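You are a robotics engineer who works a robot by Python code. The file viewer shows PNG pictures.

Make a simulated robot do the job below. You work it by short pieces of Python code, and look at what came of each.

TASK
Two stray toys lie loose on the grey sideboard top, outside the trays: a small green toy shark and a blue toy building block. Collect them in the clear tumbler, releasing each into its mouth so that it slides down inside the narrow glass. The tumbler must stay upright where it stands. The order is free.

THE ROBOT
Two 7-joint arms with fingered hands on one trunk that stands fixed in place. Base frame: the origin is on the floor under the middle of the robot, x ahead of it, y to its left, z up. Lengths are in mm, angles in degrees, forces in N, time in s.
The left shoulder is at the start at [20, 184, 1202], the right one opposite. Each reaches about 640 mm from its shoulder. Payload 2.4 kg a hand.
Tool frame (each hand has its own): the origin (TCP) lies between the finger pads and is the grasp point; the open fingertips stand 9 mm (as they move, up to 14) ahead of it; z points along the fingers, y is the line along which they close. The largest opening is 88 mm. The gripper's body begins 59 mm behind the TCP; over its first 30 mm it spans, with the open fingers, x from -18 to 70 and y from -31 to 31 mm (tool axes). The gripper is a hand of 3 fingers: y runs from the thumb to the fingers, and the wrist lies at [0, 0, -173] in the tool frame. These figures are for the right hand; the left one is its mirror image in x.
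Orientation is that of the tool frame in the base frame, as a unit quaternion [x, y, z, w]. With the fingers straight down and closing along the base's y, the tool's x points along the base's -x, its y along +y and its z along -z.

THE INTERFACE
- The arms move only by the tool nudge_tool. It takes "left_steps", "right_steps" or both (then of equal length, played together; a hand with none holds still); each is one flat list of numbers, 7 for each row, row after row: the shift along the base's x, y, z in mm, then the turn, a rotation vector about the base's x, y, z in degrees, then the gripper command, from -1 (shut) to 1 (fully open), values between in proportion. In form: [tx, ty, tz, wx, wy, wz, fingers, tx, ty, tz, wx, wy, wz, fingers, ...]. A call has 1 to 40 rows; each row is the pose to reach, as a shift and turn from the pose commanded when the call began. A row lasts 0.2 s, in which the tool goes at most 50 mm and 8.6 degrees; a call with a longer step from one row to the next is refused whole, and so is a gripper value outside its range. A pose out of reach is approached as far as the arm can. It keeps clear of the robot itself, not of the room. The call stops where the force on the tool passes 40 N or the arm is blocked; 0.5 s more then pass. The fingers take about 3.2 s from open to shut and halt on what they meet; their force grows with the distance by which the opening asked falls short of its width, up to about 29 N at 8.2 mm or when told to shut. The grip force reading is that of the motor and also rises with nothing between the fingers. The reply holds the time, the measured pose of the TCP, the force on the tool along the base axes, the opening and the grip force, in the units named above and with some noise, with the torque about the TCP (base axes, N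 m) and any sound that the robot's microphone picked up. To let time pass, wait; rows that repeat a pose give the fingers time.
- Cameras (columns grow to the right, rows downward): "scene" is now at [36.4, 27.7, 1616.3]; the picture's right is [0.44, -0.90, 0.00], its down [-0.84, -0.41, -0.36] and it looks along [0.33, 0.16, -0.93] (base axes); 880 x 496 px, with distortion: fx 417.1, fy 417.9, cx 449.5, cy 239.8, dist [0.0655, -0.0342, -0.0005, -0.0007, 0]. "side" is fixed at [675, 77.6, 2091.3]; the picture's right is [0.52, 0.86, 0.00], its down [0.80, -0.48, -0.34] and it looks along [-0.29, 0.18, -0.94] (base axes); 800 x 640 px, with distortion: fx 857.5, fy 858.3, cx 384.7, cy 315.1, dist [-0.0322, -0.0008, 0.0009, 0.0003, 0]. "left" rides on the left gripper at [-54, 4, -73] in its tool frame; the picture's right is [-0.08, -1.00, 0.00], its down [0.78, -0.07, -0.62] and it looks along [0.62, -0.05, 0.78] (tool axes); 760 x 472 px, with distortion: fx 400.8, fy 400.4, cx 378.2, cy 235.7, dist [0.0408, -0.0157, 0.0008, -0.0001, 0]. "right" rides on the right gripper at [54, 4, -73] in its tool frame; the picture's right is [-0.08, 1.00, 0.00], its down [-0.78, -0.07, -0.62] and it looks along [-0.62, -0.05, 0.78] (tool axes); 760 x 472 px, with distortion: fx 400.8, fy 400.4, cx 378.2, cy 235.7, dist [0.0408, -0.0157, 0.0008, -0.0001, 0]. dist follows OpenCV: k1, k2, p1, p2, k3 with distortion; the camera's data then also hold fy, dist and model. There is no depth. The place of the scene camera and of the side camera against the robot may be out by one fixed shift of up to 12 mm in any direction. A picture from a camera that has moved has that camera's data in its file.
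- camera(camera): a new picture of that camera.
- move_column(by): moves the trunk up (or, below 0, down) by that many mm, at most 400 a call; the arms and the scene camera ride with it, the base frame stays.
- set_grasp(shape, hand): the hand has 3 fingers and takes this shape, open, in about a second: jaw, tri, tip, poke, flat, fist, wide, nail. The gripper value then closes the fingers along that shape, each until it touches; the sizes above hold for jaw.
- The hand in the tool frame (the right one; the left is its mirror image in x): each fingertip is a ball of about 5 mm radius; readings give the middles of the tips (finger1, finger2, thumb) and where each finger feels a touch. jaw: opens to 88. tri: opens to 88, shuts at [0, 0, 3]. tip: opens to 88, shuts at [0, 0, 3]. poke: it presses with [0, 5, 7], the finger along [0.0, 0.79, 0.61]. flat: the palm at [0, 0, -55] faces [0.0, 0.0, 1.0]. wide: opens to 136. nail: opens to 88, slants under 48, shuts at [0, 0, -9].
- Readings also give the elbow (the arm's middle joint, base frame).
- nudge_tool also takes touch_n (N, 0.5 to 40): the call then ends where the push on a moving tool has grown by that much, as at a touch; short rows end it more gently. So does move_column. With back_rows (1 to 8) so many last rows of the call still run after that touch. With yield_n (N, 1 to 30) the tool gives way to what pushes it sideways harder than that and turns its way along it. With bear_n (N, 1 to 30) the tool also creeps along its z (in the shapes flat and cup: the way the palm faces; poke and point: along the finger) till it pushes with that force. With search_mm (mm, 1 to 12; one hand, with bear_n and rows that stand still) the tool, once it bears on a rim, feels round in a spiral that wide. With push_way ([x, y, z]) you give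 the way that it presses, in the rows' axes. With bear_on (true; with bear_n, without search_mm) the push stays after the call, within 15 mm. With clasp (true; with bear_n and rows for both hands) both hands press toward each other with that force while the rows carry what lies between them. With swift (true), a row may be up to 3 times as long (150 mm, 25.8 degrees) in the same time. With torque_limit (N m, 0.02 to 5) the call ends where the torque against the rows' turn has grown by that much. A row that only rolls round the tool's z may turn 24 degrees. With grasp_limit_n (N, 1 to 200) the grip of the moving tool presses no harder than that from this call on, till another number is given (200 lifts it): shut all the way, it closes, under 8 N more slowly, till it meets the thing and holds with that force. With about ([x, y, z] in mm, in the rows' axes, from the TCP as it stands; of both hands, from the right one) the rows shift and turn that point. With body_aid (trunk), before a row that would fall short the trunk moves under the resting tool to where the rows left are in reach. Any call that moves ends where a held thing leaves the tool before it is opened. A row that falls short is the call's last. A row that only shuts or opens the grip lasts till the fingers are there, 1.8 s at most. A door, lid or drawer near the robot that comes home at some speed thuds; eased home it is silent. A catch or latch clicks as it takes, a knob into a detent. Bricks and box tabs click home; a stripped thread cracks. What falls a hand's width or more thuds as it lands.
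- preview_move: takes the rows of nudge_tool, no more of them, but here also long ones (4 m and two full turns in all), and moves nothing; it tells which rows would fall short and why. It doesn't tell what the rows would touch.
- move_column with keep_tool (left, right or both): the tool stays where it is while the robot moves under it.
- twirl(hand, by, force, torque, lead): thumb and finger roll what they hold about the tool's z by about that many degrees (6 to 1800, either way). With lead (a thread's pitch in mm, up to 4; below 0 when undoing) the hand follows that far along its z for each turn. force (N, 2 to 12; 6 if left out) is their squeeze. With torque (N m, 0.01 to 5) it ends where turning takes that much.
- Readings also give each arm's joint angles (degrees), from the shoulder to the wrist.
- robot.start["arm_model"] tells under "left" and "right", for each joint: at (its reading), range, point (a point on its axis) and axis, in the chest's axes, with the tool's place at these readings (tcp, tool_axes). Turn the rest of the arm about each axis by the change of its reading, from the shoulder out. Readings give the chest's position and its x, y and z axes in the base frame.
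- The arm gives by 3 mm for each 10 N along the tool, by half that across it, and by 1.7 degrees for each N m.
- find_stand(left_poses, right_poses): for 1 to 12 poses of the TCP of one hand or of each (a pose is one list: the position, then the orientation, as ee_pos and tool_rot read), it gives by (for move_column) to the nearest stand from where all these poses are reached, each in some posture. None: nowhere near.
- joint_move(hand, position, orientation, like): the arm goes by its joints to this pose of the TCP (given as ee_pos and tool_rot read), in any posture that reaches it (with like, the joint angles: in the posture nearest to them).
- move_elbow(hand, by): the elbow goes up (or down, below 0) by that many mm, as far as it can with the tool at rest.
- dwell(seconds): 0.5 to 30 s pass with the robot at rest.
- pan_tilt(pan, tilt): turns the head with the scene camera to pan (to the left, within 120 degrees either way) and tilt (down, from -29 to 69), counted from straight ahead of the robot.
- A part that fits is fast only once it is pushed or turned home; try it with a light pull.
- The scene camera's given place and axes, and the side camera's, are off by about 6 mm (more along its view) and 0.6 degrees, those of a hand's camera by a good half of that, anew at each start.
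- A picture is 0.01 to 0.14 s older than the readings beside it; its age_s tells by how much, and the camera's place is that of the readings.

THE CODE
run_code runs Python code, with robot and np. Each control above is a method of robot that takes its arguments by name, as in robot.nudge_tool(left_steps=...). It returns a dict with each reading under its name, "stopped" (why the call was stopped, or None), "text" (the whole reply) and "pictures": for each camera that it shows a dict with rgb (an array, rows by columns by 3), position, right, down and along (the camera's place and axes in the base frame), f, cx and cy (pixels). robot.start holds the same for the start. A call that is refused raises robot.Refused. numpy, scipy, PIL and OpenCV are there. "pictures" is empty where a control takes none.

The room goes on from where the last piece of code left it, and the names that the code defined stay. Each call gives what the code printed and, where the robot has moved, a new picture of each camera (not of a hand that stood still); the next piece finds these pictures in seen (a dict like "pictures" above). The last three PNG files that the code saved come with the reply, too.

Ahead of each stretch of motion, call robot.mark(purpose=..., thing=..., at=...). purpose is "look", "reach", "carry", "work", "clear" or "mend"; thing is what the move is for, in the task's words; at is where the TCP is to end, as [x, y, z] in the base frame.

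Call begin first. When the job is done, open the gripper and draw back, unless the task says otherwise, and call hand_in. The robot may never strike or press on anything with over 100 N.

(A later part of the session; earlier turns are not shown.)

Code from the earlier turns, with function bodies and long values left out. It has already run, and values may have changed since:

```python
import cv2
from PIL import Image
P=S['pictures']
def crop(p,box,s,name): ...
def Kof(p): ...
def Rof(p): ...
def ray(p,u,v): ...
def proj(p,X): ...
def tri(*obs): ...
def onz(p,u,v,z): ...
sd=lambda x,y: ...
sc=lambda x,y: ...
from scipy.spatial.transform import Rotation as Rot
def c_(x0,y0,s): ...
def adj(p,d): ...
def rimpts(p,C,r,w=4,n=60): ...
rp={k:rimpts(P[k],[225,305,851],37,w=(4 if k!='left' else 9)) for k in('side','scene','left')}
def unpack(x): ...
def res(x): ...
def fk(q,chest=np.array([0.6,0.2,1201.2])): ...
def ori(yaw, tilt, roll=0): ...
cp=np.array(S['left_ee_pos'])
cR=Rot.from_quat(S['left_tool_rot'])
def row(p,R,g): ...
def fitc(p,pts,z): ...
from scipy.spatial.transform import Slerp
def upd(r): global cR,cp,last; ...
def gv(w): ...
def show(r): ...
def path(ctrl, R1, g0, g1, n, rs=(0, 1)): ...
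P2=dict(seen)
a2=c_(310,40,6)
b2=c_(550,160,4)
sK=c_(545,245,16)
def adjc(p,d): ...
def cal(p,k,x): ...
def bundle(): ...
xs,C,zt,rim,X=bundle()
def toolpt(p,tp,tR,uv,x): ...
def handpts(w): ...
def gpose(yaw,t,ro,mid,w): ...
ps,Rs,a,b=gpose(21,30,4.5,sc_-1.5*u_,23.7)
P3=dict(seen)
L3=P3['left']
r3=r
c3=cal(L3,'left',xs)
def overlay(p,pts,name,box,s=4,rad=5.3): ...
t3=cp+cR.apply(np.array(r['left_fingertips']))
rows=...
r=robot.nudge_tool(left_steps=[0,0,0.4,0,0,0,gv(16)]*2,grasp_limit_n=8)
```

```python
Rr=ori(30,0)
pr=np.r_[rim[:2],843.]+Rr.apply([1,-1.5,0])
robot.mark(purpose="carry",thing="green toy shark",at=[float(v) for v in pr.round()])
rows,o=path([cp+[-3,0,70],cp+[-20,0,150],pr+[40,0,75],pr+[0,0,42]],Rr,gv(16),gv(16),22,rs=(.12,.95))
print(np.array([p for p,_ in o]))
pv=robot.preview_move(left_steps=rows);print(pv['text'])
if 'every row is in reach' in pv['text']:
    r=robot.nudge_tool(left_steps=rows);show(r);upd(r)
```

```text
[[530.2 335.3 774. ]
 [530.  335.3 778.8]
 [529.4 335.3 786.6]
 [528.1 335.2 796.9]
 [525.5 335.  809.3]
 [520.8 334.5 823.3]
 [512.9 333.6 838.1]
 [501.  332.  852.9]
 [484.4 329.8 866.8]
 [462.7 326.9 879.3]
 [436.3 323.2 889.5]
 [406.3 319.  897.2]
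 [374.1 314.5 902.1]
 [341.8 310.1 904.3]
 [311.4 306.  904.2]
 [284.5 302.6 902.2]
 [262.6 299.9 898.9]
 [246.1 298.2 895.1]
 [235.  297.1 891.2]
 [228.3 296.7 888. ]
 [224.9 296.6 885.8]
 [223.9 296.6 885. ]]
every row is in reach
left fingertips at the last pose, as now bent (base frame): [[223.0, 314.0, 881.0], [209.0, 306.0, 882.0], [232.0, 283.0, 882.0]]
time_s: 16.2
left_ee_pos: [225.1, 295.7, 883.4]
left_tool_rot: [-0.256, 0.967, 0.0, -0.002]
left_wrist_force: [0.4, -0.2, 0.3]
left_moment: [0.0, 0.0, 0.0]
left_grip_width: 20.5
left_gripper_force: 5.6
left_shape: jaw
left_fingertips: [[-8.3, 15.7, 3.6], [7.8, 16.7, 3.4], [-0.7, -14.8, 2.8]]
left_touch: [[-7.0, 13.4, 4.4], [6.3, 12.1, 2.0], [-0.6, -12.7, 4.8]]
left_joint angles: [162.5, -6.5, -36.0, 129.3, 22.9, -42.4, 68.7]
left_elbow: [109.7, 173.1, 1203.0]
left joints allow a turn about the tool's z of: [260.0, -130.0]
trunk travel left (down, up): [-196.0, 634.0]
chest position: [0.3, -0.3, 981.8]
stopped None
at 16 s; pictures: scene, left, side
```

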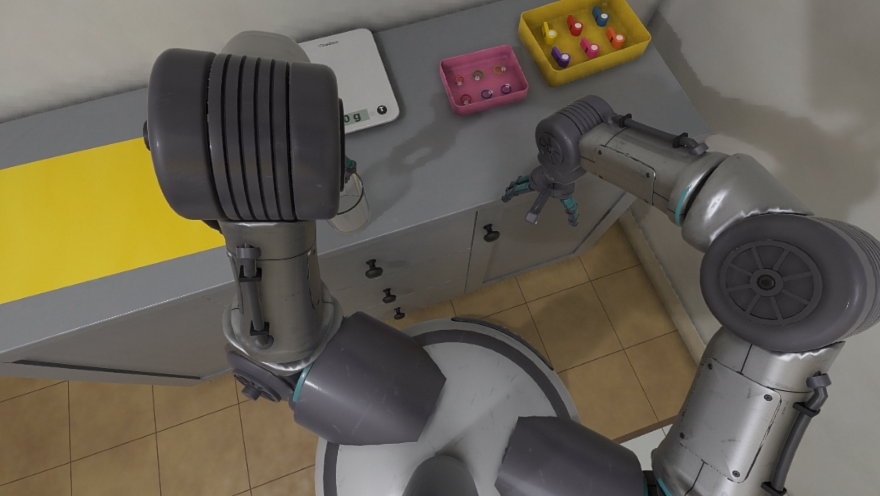

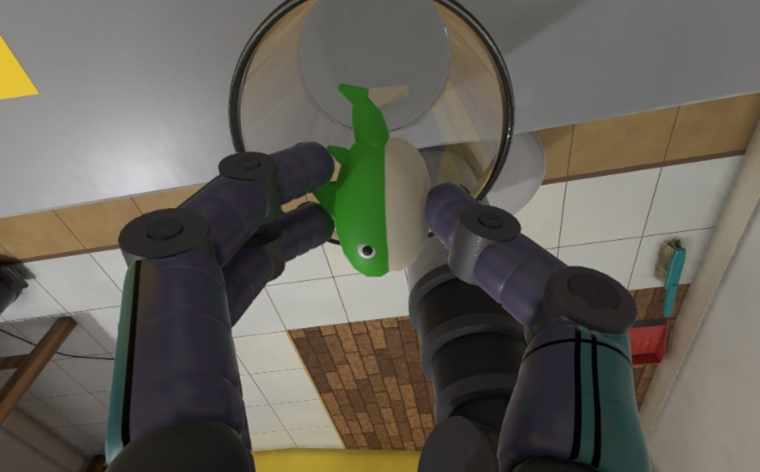

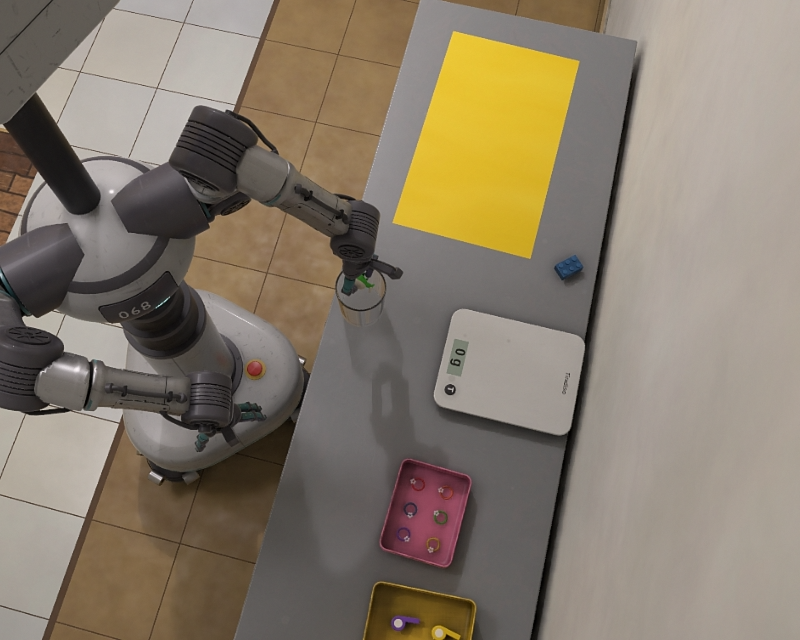

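```python
P4=dict(seen);c4=cal(P4['left'],'left',xs)
def rimfit(c,vmax=145):
    q=rimpts(c,rim[:3],rim[3],w=14,n=120);q=q[q[:,1]<vmax]
    for z in(847,850,853): print(z,fitc(c,q,z))
    big=cv2.resize(c['rgb'],None,fx=2,fy=2,interpolation=cv2.INTER_CUBIC)
    for a in np.linspace(0,6.28,60):
        u=proj(c,rim[:3]+rim[3]*np.array([np.cos(a),np.sin(a),0]))[0];cv2.circle(big,tuple(((u+.5)*2).astype(int)),2,(255,0,0),-1)
    Image.fromarray(big).save('a.png')
rimfit(c4)
for n,uv,x in[('th dist',(491,221),-6.5),('th dist out',(521,228),-6.5),('f dist',(246,164),-14.5),('f dist out',(218,166),-14.5),('f mid out',(118,240),-15.5),('th mid out',(636,312),-7.5)]:
    print(n,toolpt(c4,cp,cR,uv,x))
print(cp,c4['position'])
```

```text
847 (array([223.4, 298.4,  39.2]), np.float64(0.09811259053353538))
850 (array([224.6, 299.1,  38.2]), np.float64(0.09667395980419968))
853 (array([225.8, 299.9,  37.1]), np.float64(0.09522585660325333))
th dist [ -6.5 -20.7 -10.4]
th dist out [ -6.5 -26.2 -12.1]
f dist [-14.5  26.3  -9.5]
f dist out [-14.5  30.7 -11. ]
f mid out [-15.5  36.1 -33.7]
th mid out [ -7.5 -37.5 -33.2]
[225.1 295.7 883.4] [267.2 325.7 957.8]
at 16 s; pictures: a.png
```

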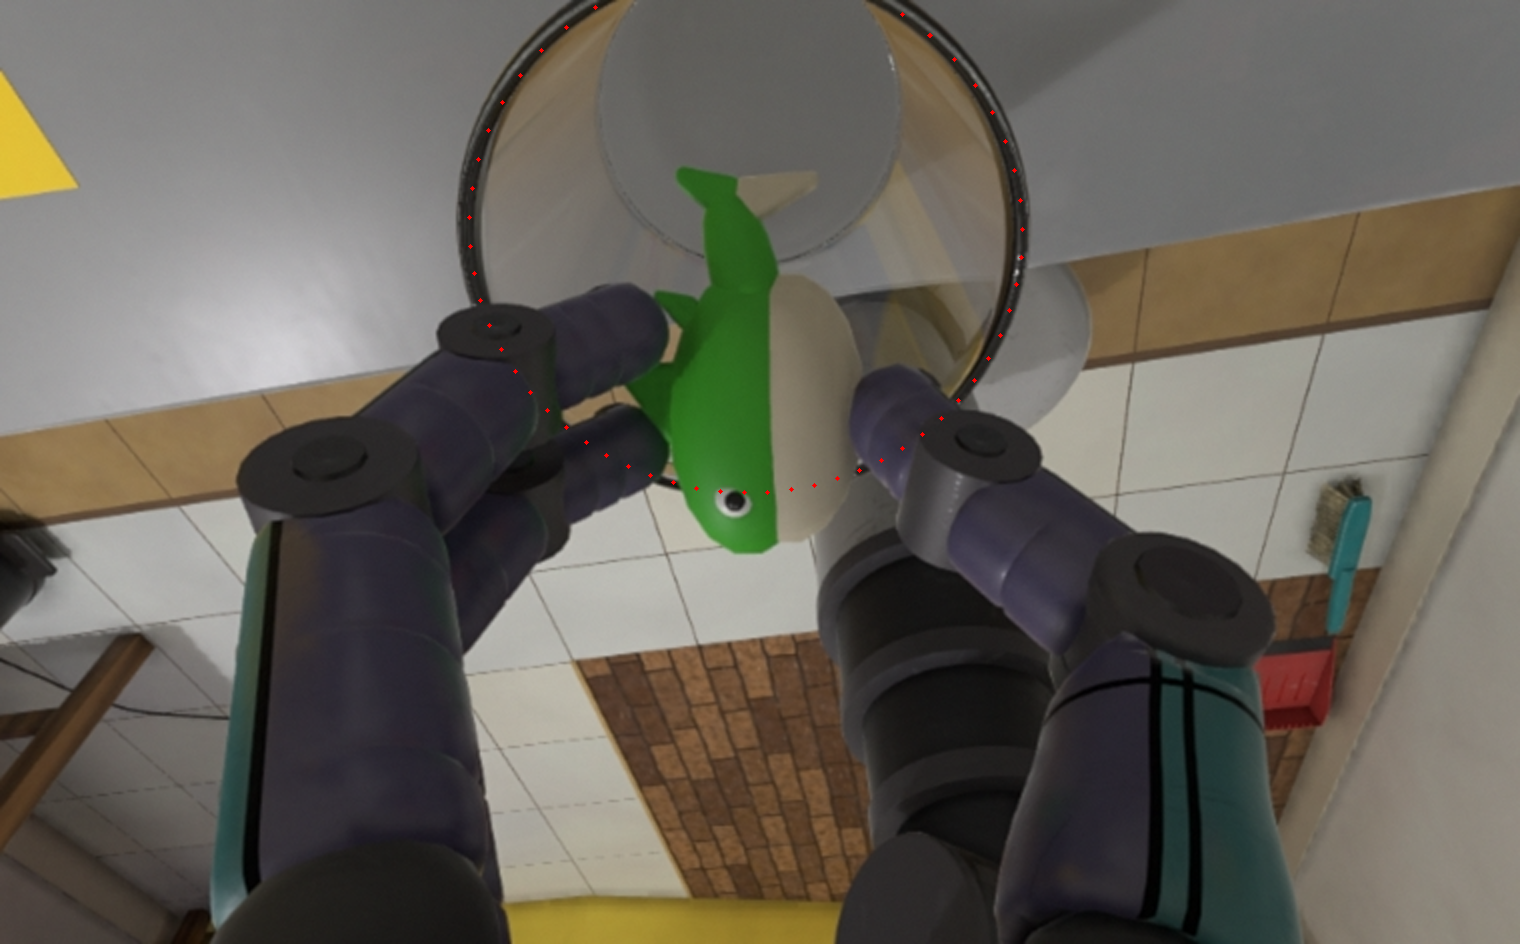

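```python
rows,o=path([cp+[-0.7,0.2,-40]],cR,gv(16),gv(16),6)
r=robot.nudge_tool(left_steps=rows,touch_n=3);show(r);upd(r)
if r['stopped'] is None:
    robot.mark(purpose="clear",thing="green toy shark",at=[224,297,900])
    r=robot.nudge_tool(left_steps=[0,0,0,0,0,0,gv(34)]);show(r);upd(r)
```

```text
time_s: 18.4
left_ee_pos: [224.3, 297.0, 842.7]
left_tool_rot: [-0.256, 0.967, 0.0, -0.002]
left_wrist_force: [0.4, -0.3, -0.3]
left_moment: [0.03, 0.0, 0.02]
left_grip_width: 20.5
left_gripper_force: 5.3
left_shape: jaw
left_fingertips: [[-8.3, 15.7, 3.6], [7.8, 16.7, 3.4], [-0.7, -14.8, 2.8]]
left_touch: [[-7.0, 13.0, 4.6], [6.4, 11.7, 3.3], [0.4, -11.8, 4.2]]
left_joint angles: [156.9, -1.0, -33.1, 132.1, 25.8, -31.4, 66.6]
left_elbow: [135.9, 192.7, 1193.3]
left joints allow a turn about the tool's z of: [290.0, -140.0]
trunk travel left (down, up): [-196.0, 634.0]
chest position: [0.3, -0.3, 981.8]
stopped None
time_s: 19.8
left_ee_pos: [224.4, 297.0, 842.8]
left_tool_rot: [-0.256, 0.967, 0.0, -0.002]
left_wrist_force: [0.3, -0.7, -0.4]
left_mean force: [-0.24, -0.07, -0.2]
left_moment: [0.0, 0.01, -0.03]
left_grip_width: 32.7
left_gripper_force: 0.0
left_shape: jaw
left_fingertips: [[-8.7, 22.1, 4.2], [8.0, 20.6, 3.1], [0.3, -22.2, 2.9]]
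left_touch: [-, [10.1, 36.7, -8.2], -]
left_joint angles: [156.9, -1.1, -33.1, 132.1, 25.8, -31.4, 66.6]
left_elbow: [135.9, 192.7, 1193.3]
left joints allow a turn about the tool's z of: [290.0, -140.0]
trunk travel left (down, up): [-196.0, 634.0]
chest position: [0.4, -0.3, 981.8]
stopped None
at 20 s; pictures: scene, left, side
```

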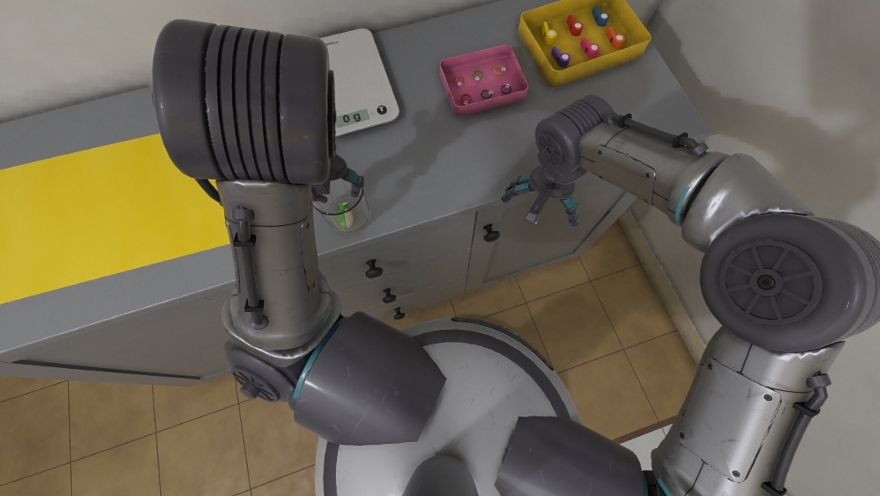

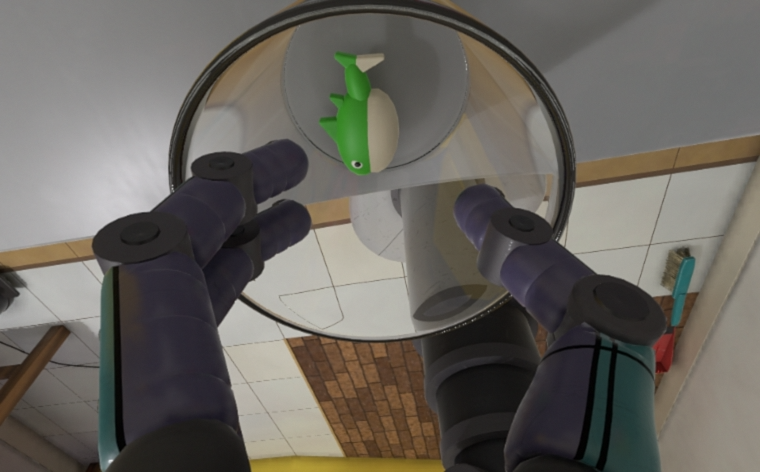

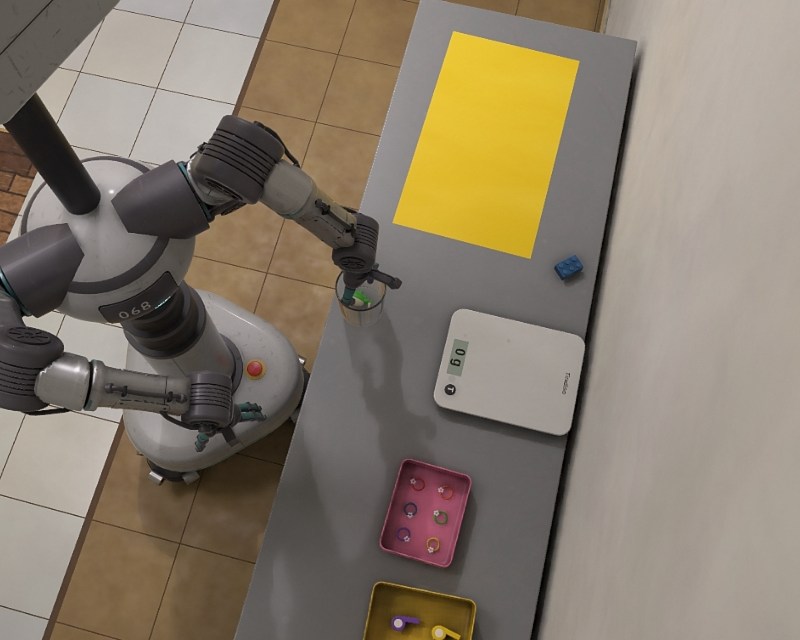

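```python
P5=dict(seen);c5=cal(P5['left'],'left',xs)
q=rimpts(c5,rim[:3],rim[3],w=14,n=120);q=q[(q[:,1]<145)|((q[:,1]>300)&(q[:,0]>260)&(q[:,0]<500))]
for z in(848,850,852):print(z,fitc(c5,q,z))
for pp in (P['side'],P5['side']):
    q=rimpts(cal(pp,'side',xs),rim[:3],rim[3],w=3);q=q[q[:,1]>290];print(fitc(C['side'],q,850))
bl=np.array([onz(C['side'],*sK(*uv),775) for uv in[(178,315),(485,155),(612,345),(295,520)]]);print(bl,bl.mean(0))
st=np.array([onz(C['side'],*sK(*uv),777.5) for uv in[(255,322),(360,270),(462,215),(322,425),(428,370),(533,318)]]);print(st,st.mean(0))
print(tri((C['side'],*sK(393,320)),(C['scene2'],223.5,84)))
crop(P2['scene'],(200,62,250,112),16,'a.png')
pb=np.r_[st.mean(0)[:2],773.]
for yaw,t,ro in[(90,50,0),(90,54,0),(85,48,0),(85,52,0),(82,48,0),(80,46,0),(80,50,3),(80,50,0),(85,52,3),(78,48,4)]:
    R=ori(yaw,t,ro);T=R.apply([[0,-17,3],[8,17,3.3],[-8,17,3.3]]);p=np.r_[pb[:2]-[0,2]-T[0,:2]*[0,1],766.8-T[1,2]]
    print(yaw,t,ro,p,(p+T-np.r_[pb[:2],760]).ravel(),'reach',np.linalg.norm(p+R.apply([0,0,-173])-[20.1,184,982]).round())
```

```text
848 (array([222.8, 295.9,  41.1]), np.float64(0.21248081492154114))
850 (array([224. , 296.7,  39.9]), np.float64(0.20819826753219672))
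852 (array([225.3, 297.6,  38.7]), np.float64(0.20391262476827876))
(array([223.7, 298.5,  39.1]), np.float64(0.16521385375163788))
(array([223.8, 298.7,  39. ]), np.float64(0.10346327439800618))
[[330.4 612.1 775. ]
 [332.  650.3 775. ]
 [356.6 649.1 775. ]
 [355.7 609.2 775. ]] [343.7 630.2 775. ]
[[335.8 617.6 777.5]
 [336.7 630.4 777.5]
 [337.1 643.2 777.5]
 [349.  616.8 777.5]
 [349.6 629.9 777.5]
 [350.5 642.7 777.5]] [343.1 630.1 777.5]
(array([343.8, 629.3, 774.2]), [np.float64(2.3), np.float64(2.3)])
90 50 0 [343.1 625.8 775. ] [ 17.   -2.   13.1 -17.   -6.9   6.8 -17.    3.4  19.1] reach 457.0
90 54 0 [343.1 625.7 775.2] [ 17.   -2.   13.4 -17.   -6.5   6.8 -17.    2.9  19.7] reach 454.0
85 48 0 [343.1 627.4 775. ] [ 17.1  -2.   12.9 -17.2  -4.1   6.8 -16.3   6.5  18.7] reach 453.0
85 52 0 [343.1 627.2 775.1] [ 17.1  -2.   13.3 -17.1  -3.7   6.8 -16.3   6.1  19.4] reach 449.0
82 48 0 [343.1 628.3 775. ] [ 17.1  -2.   12.9 -17.2  -2.3   6.8 -15.7   8.3  18.7] reach 449.0
80 46 0 [343.1 628.9 774.8] [ 17.1  -2.   12.8 -17.3  -1.4   6.8 -15.4   9.6  18.3] reach 450.0
80 50 3 [343.1 628.8 774.1] [ 17.   -2.   11.3 -17.6  -0.9   6.8 -15.2   9.1  19. ] reach 448.0
80 50 0 [343.1 628.8 775. ] [ 17.1  -2.   13.1 -17.2  -0.9   6.8 -15.4   9.2  19.1] reach 445.0
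85 52 3 [343.1 627.2 774.2] [ 17.   -2.   11.5 -17.5  -3.7   6.8 -16.    6.1  19.4] reach 453.0
78 48 4 [343.1 629.4 773.7] [ 16.9  -2.   10.6 -17.7   0.1   6.8 -14.7  10.4  18.7] reach 450.0
at 20 s; pictures: a.png
```

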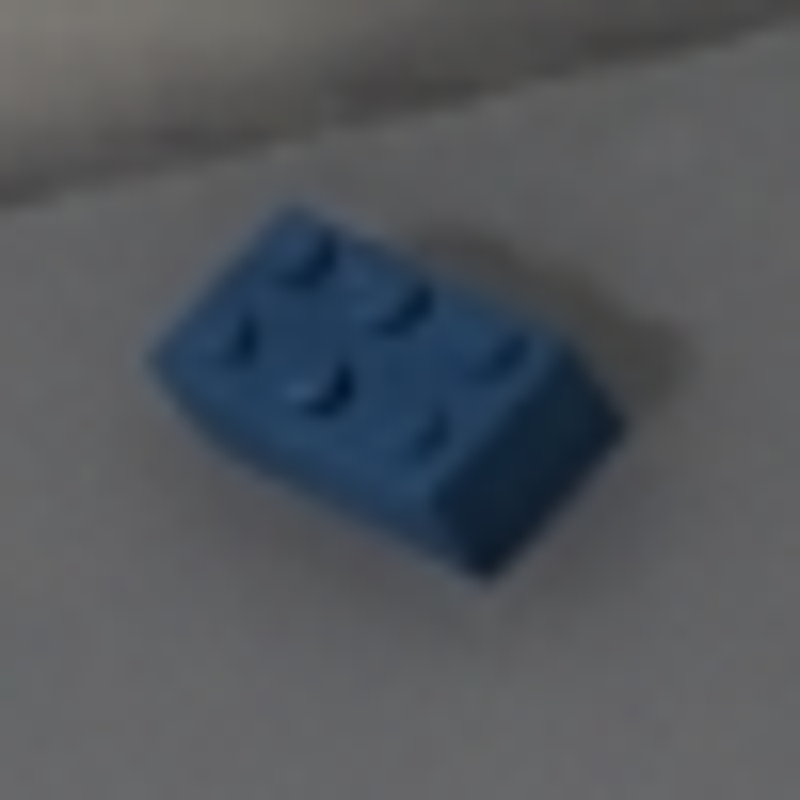

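```python
zt=760.
Rb=ori(84,48,2);T=Rb.apply([[0,-17,3],[8,18,3.3]]);pb=np.r_[np.array([343.2,630.])-[0,2]-T[0,:2]*[0,1],766.9-T[1,2]]
print(pb,np.linalg.norm(pb+Rb.apply([0,0,-173])-[20.1,184,982]))
pre=pb+[-3,-18,42]
p0=cp.copy();up=[]
for dz in(4,14,30): up+=[0.4,-0.6,dz,0,0,0,gv(34)]
from math import comb
ctrl=[p0+[0.4,-.6,30],p0+[0,0,110],pre+[-15,-90,90],pre];sl=Slerp([0,1],Rot.concatenate([cR,Rb]));rows=list(up);n=18
for i in range(1,n+1):
    t=i/n;s=t+t*t-t**3
    p=sum(comb(3,k)*s**k*(1-s)**(3-k)*ctrl[k] for k in range(4))
    rows+=[float(v) for v in row(p,sl(t*t*(3-2*t)),gv(34 if i<3 else 42))]
pv=robot.preview_move(left_steps=rows+row(pb,Rb,0));print(pv['text'])
if 'every row is in reach' in pv['text']:
    robot.mark(purpose="reach",thing="blue toy building block",at=[float(v) for v in pb.round()])
    r=robot.nudge_tool(left_steps=rows);show(r);upd(r)
```

```text
[343.2 627.6 774.4] 454.12916671691687
every row is in reach
left fingertips at the last pose, as now bent (base frame): [[321.0, 637.0, 780.0], [321.0, 626.0, 769.0], [365.0, 626.0, 773.0]]
time_s: 24.5
left_ee_pos: [339.2, 608.0, 818.0]
left_tool_rot: [-0.605, 0.685, 0.283, 0.292]
left_wrist_force: [0.5, 0.6, 0.2]
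left_moment: [-0.01, -0.02, -0.03]
left_grip_width: 41.1
left_gripper_force: 0.0
left_shape: jaw
left_fingertips: [[-7.1, 25.4, 3.9], [8.2, 25.6, 3.9], [-0.7, -26.8, 2.5]]
left_joint angles: [97.4, 20.3, -63.1, 55.9, 40.3, -25.8, 121.6]
left_elbow: [235.1, 289.8, 997.4]
left joints allow a turn about the tool's z of: [350.0, -60.0]
trunk travel left (down, up): [-196.0, 634.0]
chest position: [0.4, -0.3, 981.8]
stopped None
at 24 s; pictures: scene, left, side
```

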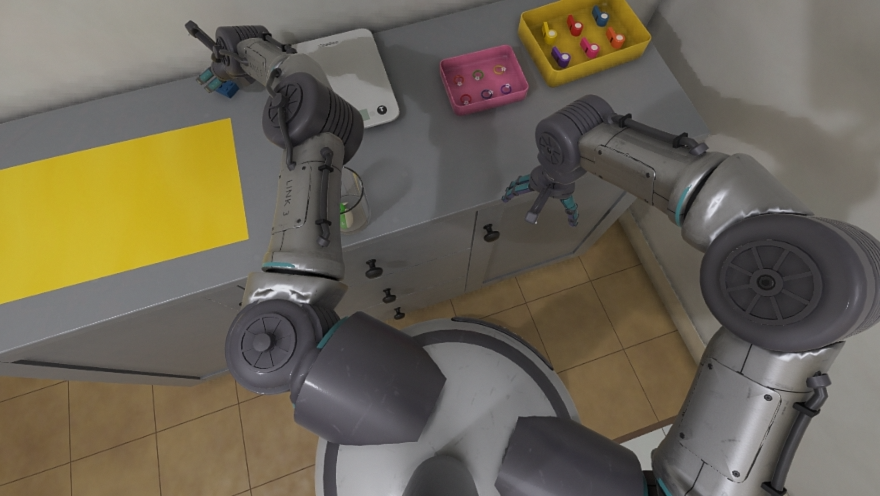

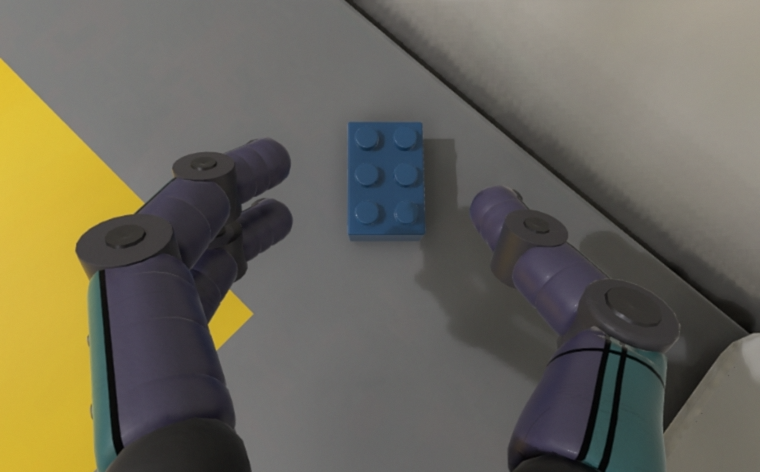

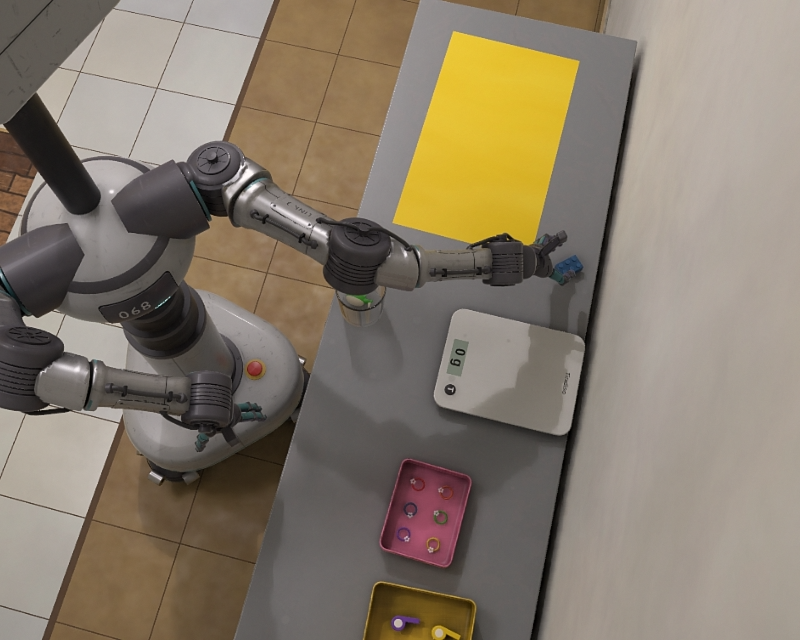

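```python
P6=dict(seen);c6=cal(P6['left'],'left',xs)
bl=np.array([onz(c6,*uv,775.3) for uv in[(348.5,122.5),(422,122),(425,233.5),(348.5,235.5)]]);print(bl,bl.mean(0))
print(onz(c6,350,240.5,760),onz(c6,422,240,760),onz(c6,253,315,760),X['y4'])
print(onz(c6,345,0,760),onz(c6,745,332,760))
print(P6['left']['position'],cp+cR.apply([-54,4,-73]))
print(fk(last['left_joint angles'],np.array(last['chest position']))[1],fk(r3['left_joint angles'],np.array(r3['chest position']))[1],r3['left_ee_pos'])
crop(P6['left'],(320,100,460,260),6,'a.png')
```

```text
[[332.1 650.1 775.3]
 [357.6 649.3 775.3]
 [355.9 609.9 775.3]
 [330.5 610.4 775.3]] [344.  629.9 775.3]
[330.4 611.1 760. ] [357. 610. 760.] [295.1 586.  760. ] [295.5 586.  759.6]
[332.4 709.8 760. ] [469.7 571.6 760. ]
[335.9 590.9 908. ] [336.3 590.2 907.1]
[339.7 607.9 817.6] [530.8 333.4 778.5] [531.4, 333.4, 778.7]
at 24 s; pictures: a.png
```

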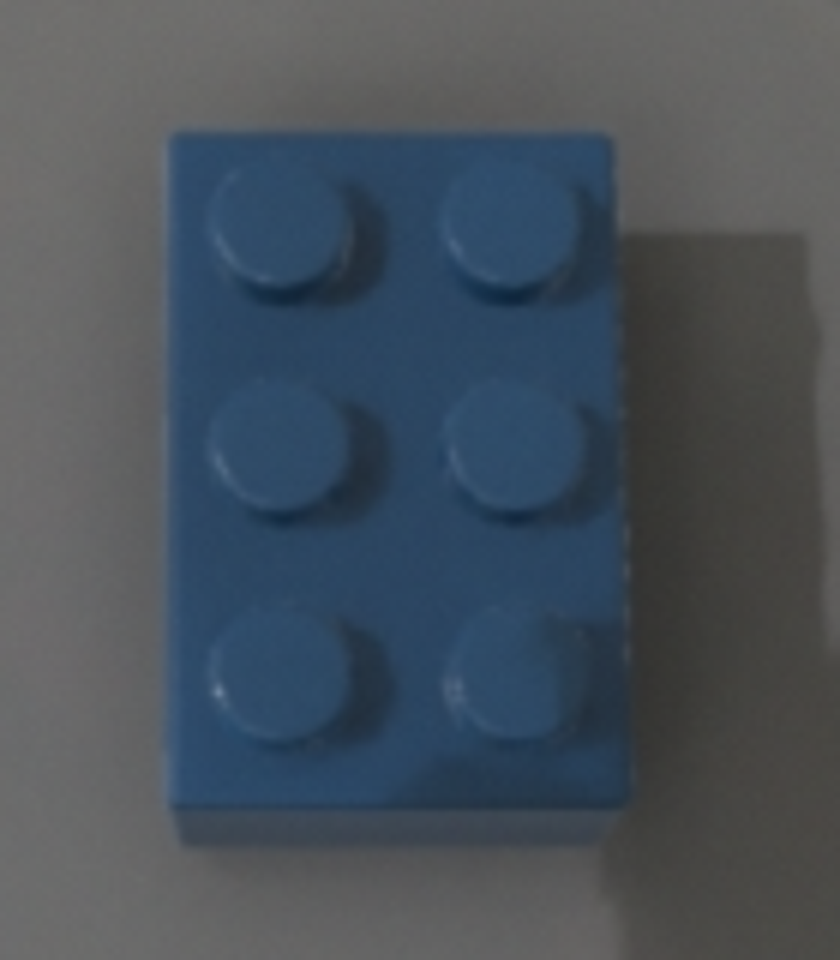

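```python
pb=np.array([344.,628.,774.4])
rows,o=path([pb+[0,-2,25],pb+[0,0,4.5]],Rb,gv(42),gv(42),6)
r=robot.nudge_tool(left_steps=rows);show(r);upd(r)
if r['stopped'] is None and r['left_elbow'][2]>930:
    rows=[]
    for dz in [1.5,2.6,3.6,4.5,5.4,6.3,7.2,8]: rows+=[0,0,-dz,0,0,0,gv(42)]
    r=robot.nudge_tool(left_steps=rows,touch_n=2);show(r);upd(r)
print(cp+cR.apply(np.array(r['left_fingertips'])))
```

```text
time_s: 26.0
left_ee_pos: [344.5, 628.1, 779.4]
left_tool_rot: [-0.607, 0.683, 0.284, 0.29]
left_wrist_force: [-0.1, -0.5, -0.3]
left_moment: [0.02, 0.01, 0.05]
left_grip_width: 41.1
left_gripper_force: 0.1
left_shape: jaw
left_fingertips: [[-7.1, 25.4, 3.9], [8.2, 25.6, 3.9], [-0.7, -26.8, 2.5]]
left_joint angles: [84.5, 29.2, -64.6, 35.0, 40.5, -32.1, 132.4]
left_elbow: [218.3, 319.9, 951.8]
left joints allow a turn about the tool's z of: [340.0, -40.0]
trunk travel left (down, up): [-196.0, 634.0]
chest position: [0.4, -0.3, 981.8]
stopped None
time_s: 28.0
left_ee_pos: [344.5, 628.9, 773.4]
left_tool_rot: [-0.607, 0.683, 0.285, 0.29]
left_wrist_force: [0.3, 0.5, 1.4]
left_moment: [0.02, 0.02, 0.0]
left_grip_width: 41.2
left_gripper_force: 0.1
left_shape: jaw
left_fingertips: [[-7.1, 25.4, 3.9], [8.2, 25.6, 3.9], [-0.7, -26.8, 2.5]]
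left_touch: [-, [10.7, 27.3, 9.4], -]
left_joint angles: [82.8, 30.0, -64.7, 32.8, 40.4, -32.5, 133.9]
left_elbow: [214.0, 324.7, 946.5]
left joints allow a turn about the tool's z of: [340.0, -40.0]
trunk travel left (down, up): [-196.0, 634.0]
chest position: [0.3, -0.4, 981.8]
stopped in row 8 (left hand): the force on the tool changed by as much as was asked; the commanded pose now lies on the row's line, as far along as the tool got
stopped stopped in row 8 (left hand): the force on the tool changed by as much as was asked; the commanded pose now lies on the row's line, as far along as the tool got
[[320.1 639.1 777. ]
 [318.5 628.9 765.7]
 [371.3 628.5 771.2]]
at 28 s; pictures: scene, left, side
```

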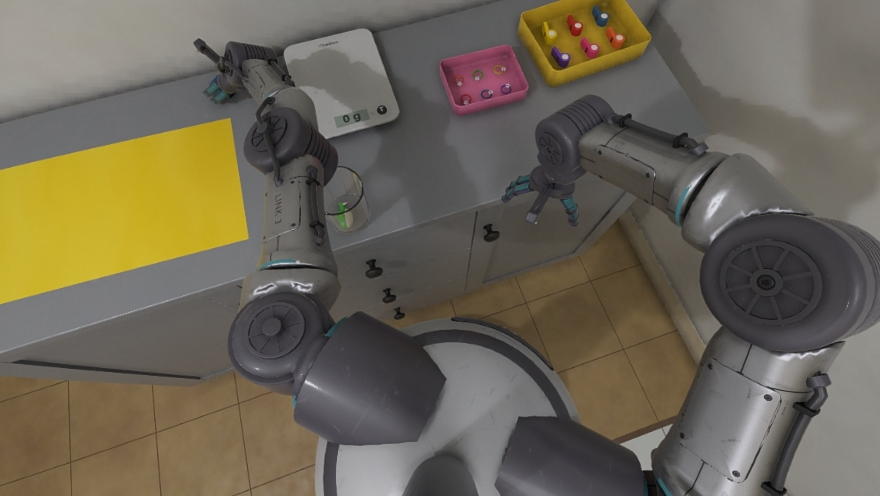

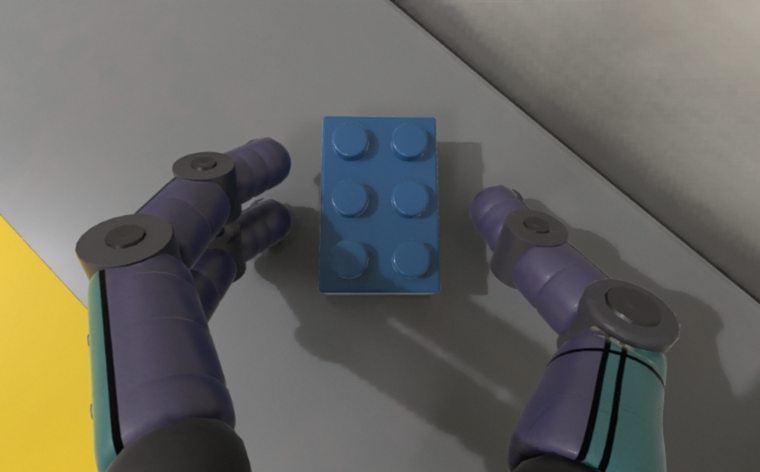

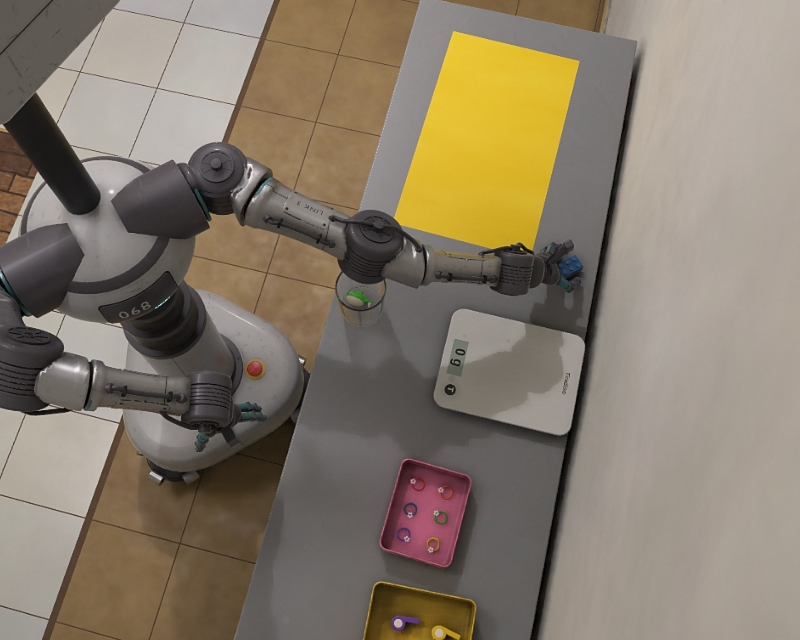

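```python
r=robot.nudge_tool(left_steps=[0,0,0.5,0,0,0,gv(18)]*2,grasp_limit_n=8);show(r);upd(r)
```

```text
time_s: 29.3
left_ee_pos: [344.8, 629.0, 773.9]
left_tool_rot: [-0.607, 0.684, 0.283, 0.291]
left_wrist_force: [0.9, 0.2, -0.2]
left_moment: [0.02, -0.01, 0.0]
left_grip_width: 23.4
left_gripper_force: 5.8
left_shape: jaw
left_fingertips: [[-7.8, 17.0, 3.1], [8.1, 17.4, 2.5], [0.3, -17.3, 1.3]]
left_touch: [[-7.9, 12.8, 2.6], [7.7, 13.5, 3.5], [-0.6, -12.8, 2.3]]
left_joint angles: [83.0, 30.0, -64.6, 32.9, 40.4, -32.5, 133.8]
left_elbow: [212.8, 322.3, 947.1]
left joints allow a turn about the tool's z of: [340.0, -40.0]
trunk travel left (down, up): [-196.0, 634.0]
chest position: [0.4, -0.2, 981.8]
stopped None
at 29 s; pictures: scene, left, side
```

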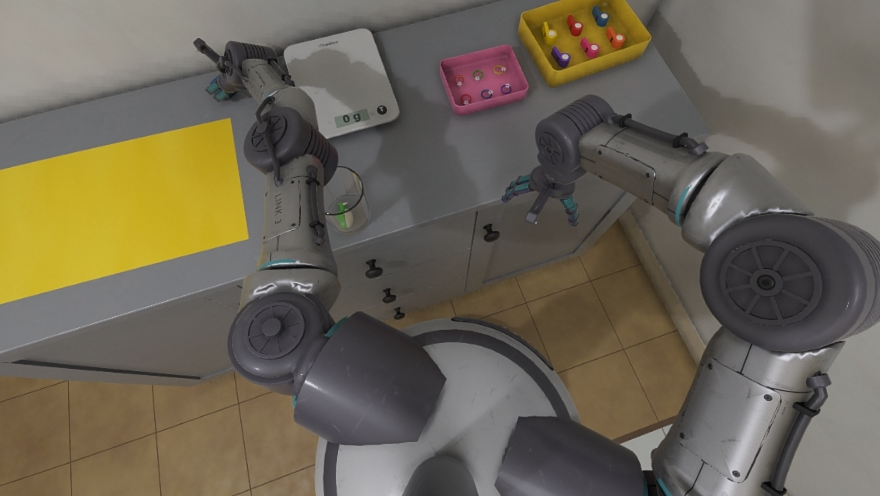

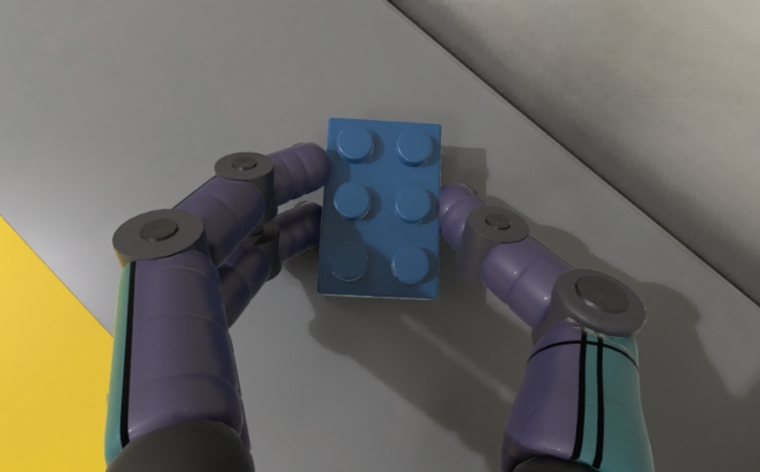

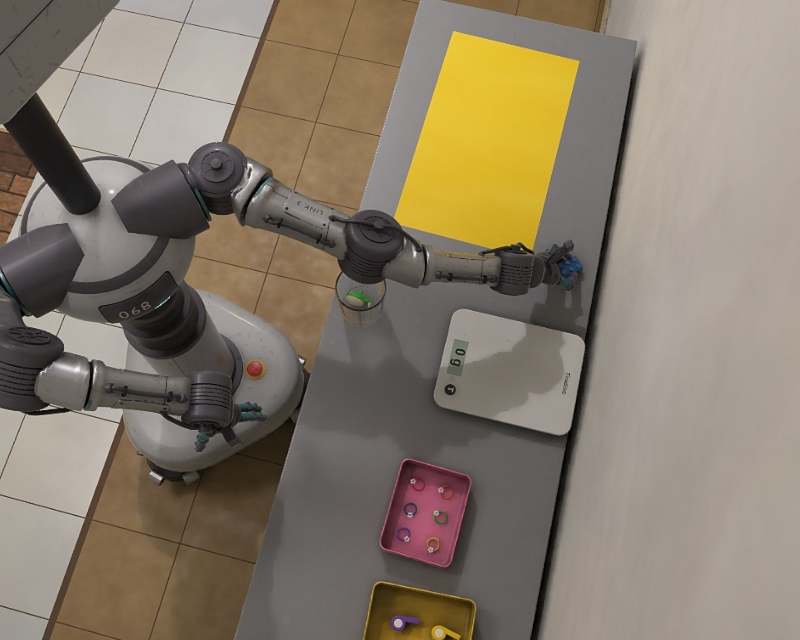

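```python
Rr=ori(55,0)
pr=np.array([224.3,297.7,850.])+Rr.apply([-1,-1.5,0])
robot.mark(purpose="carry",thing="blue toy building block",at=[float(v) for v in pr.round()])
rows,o=path([cp+[-3,-8,70],cp+[-10,-30,165],pr+[15,40,80],pr+[0,0,45]],Rr,gv(18),gv(18),22,rs=(.12,.95))
pv=robot.preview_move(left_steps=rows+row(pr,Rr,0));print(pv['text'])
if 'every row is in reach' in pv['text']:
    r=robot.nudge_tool(left_steps=rows);show(r);upd(r)
```

```text
every row is in reach
left fingertips at the last pose, as now bent (base frame): [[216.0, 314.0, 847.0], [207.0, 300.0, 847.0], [239.0, 288.0, 848.0]]
time_s: 33.9
left_ee_pos: [226.4, 296.9, 894.2]
left_tool_rot: [-0.462, 0.887, 0.004, 0.003]
left_wrist_force: [-0.3, -0.4, 0.1]
left_moment: [0.0, 0.02, -0.03]
left_grip_width: 22.0
left_gripper_force: 5.8
left_shape: jaw
left_fingertips: [[-7.9, 16.2, 4.2], [7.5, 16.0, 2.4], [-0.3, -16.8, 3.0]]
left_touch: [[-7.7, 13.4, 4.6], [8.3, 13.6, 2.5], [0.0, -13.3, 2.7]]
left_joint angles: [157.6, -14.9, -43.4, 128.2, 34.2, -49.6, 82.7]
left_elbow: [125.6, 136.9, 1192.7]
left joints allow a turn about the tool's z of: [280.0, -100.0]
trunk travel left (down, up): [-196.0, 634.0]
chest position: [0.3, -0.4, 981.8]
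stopped None
at 34 s; pictures: scene, left, side
```

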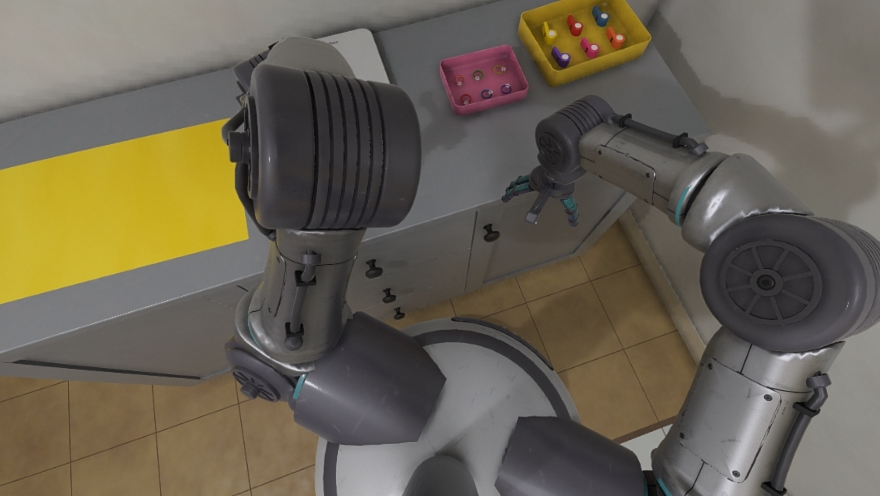

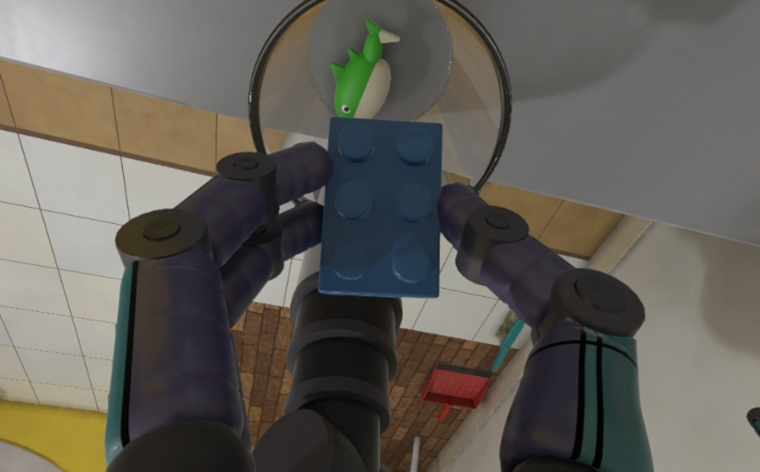

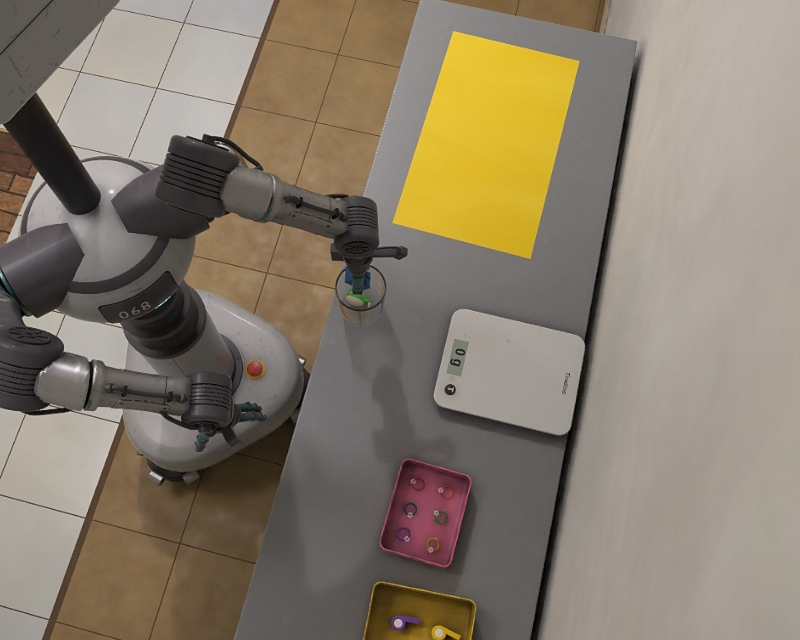

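```python
P7=dict(seen);c7=cal(P7['left'],'left',xs)
q=rimpts(c7,rim[:3],rim[3],w=14,n=120);q=q[q[:,1]<145]
f,_=fitc(c7,q,850);off=cR.inv().apply(np.r_[f[:2],850]-cp);print(f,off)
if np.linalg.norm(off[:2])<4:
    rows,o=path([cp+[0,0,-44]],cR,gv(18),gv(18),6)
    r=robot.nudge_tool(left_steps=rows,touch_n=3);show(r);upd(r)
    if r['stopped'] is None:
        robot.mark(purpose="clear",thing="blue toy building block",at=[250,370,950])
        r=robot.nudge_tool(left_steps=[0,0,0,0,0,0,gv(33)]);show(r);upd(r)
```

```text
[224.  296.4  38.2] [ 2.2  1.5 44.2]
time_s: 36.1
left_ee_pos: [225.4, 297.3, 851.5]
left_tool_rot: [-0.463, 0.886, 0.002, 0.001]
left_wrist_force: [-0.5, 0.4, -0.6]
left_moment: [0.0, -0.02, -0.01]
left_grip_width: 22.0
left_gripper_force: 5.3
left_shape: jaw
left_fingertips: [[-7.9, 16.2, 4.2], [7.5, 16.0, 2.4], [-0.3, -16.8, 3.0]]
left_touch: [[-7.4, 12.9, 4.2], [8.2, 13.1, 3.1], [-0.5, -13.0, 3.6]]
left_joint angles: [152.5, -9.2, -38.9, 131.2, 39.5, -38.3, 79.3]
left_elbow: [148.1, 162.7, 1186.4]
left joints allow a turn about the tool's z of: [310.0, -110.0]
trunk travel left (down, up): [-196.0, 634.0]
chest position: [0.3, -0.3, 981.8]
stopped None
time_s: 37.2
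left_ee_pos: [225.5, 297.3, 851.7]
left_tool_rot: [-0.463, 0.887, 0.003, 0.002]
left_wrist_force: [-0.7, -0.2, -0.6]
left_mean force: [0.14, 0.05, -0.25]
left_moment: [0.0, -0.01, -0.01]
left_grip_width: 31.6
left_gripper_force: 0.1
left_shape: jaw
left_fingertips: [[-7.9, 21.8, 4.3], [8.0, 20.6, 3.0], [0.4, -21.8, 3.1]]
left_joint angles: [152.5, -9.2, -38.9, 131.2, 39.5, -38.3, 79.3]
left_elbow: [144.3, 164.6, 1185.9]
left joints allow a turn about the tool's z of: [310.0, -110.0]
trunk travel left (down, up): [-196.0, 634.0]
chest position: [0.3, -0.3, 981.8]
stopped None
at 37 s; pictures: scene, left, side
```

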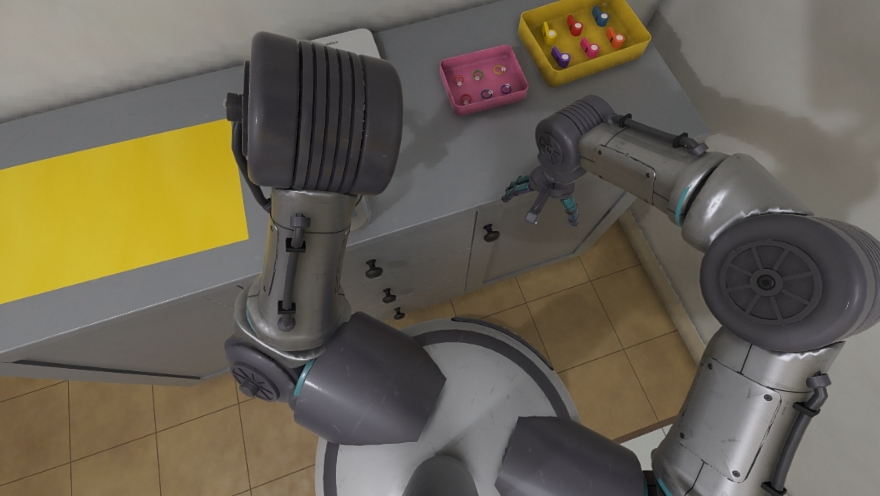

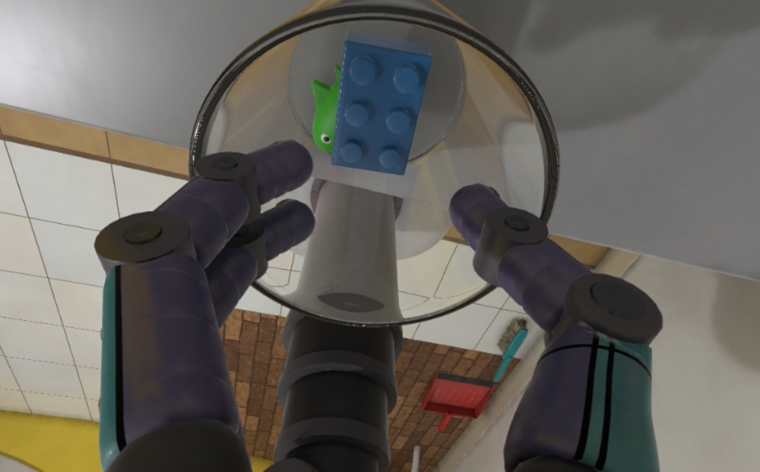

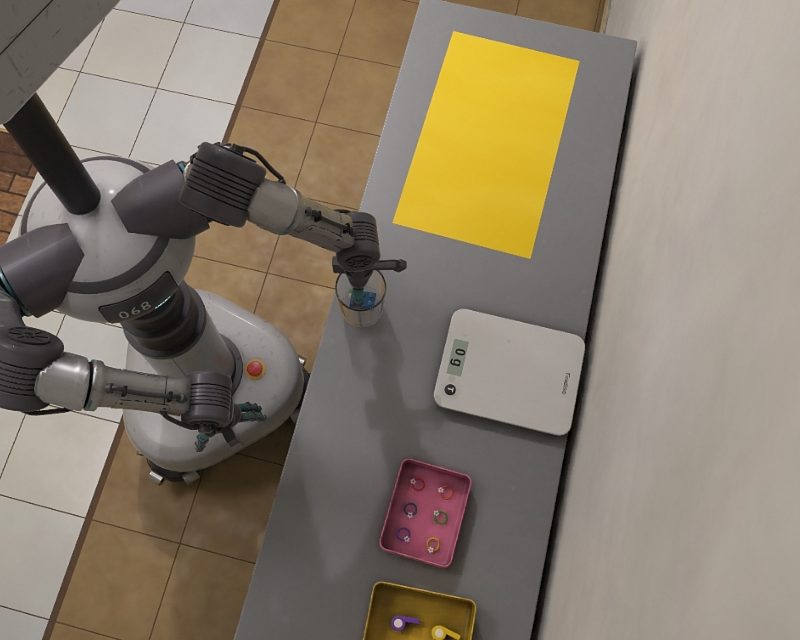

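```python
end=np.array([250,385,965.])
robot.mark(purpose="clear",thing="clear tumbler",at=[250,385,965])
rows,o=path([cp+[0,0,50],cp+[0,0,100],end],cR,gv(33),gv(33),13)
rows=np.array(rows).reshape(-1,7);rows[:,6]=np.where(rows[:,2]>55,1,gv(33))
rows=[float(v) for v in rows.ravel()]
pv=robot.preview_move(left_steps=rows);print(pv['text'])
if 'every row is in reach' in pv['text']:
    r=robot.nudge_tool(left_steps=rows);show(r);upd(r)
pp=robot.camera(camera='side')['pictures']['side']
q=rimpts(cal(pp,'side',xs),rim[:3],rim[3],w=3);print(fitc(C['side'],q,850),fitc(C['side'],rp['side'],850))
crop(pp,(310,240,420,350),7,'a.png')
```

```text
every row is in reach
left fingertips at the last pose, as now bent (base frame): [[236.0, 404.0, 961.0], [228.0, 390.0, 960.0], [268.0, 372.0, 961.0]]
time_s: 40.1
left_ee_pos: [250.7, 386.1, 964.7]
left_tool_rot: [-0.463, 0.887, 0.003, 0.002]
left_wrist_force: [-0.3, 1.0, -0.4]
left_moment: [0.02, -0.02, -0.02]
left_grip_width: 87.8
left_gripper_force: 0.1
left_shape: jaw
left_fingertips: [[-7.7, 48.9, 3.1], [7.8, 48.7, 3.1], [-0.3, -50.0, 3.2]]
left_joint angles: [154.5, -1.2, -55.5, 97.6, 22.7, -69.3, 84.3]
left_elbow: [135.6, 202.9, 1191.4]
left joints allow a turn about the tool's z of: [280.0, -120.0]
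trunk travel left (down, up): [-196.0, 634.0]
chest position: [0.4, -0.3, 981.8]
stopped None
(array([223.8, 298.3,  38.8]), np.float64(0.1527168573126545)) (array([223.9, 298.3,  38.9]), np.float64(0.19681473244818548))
at 40 s; pictures: scene, left, side, a.png
```

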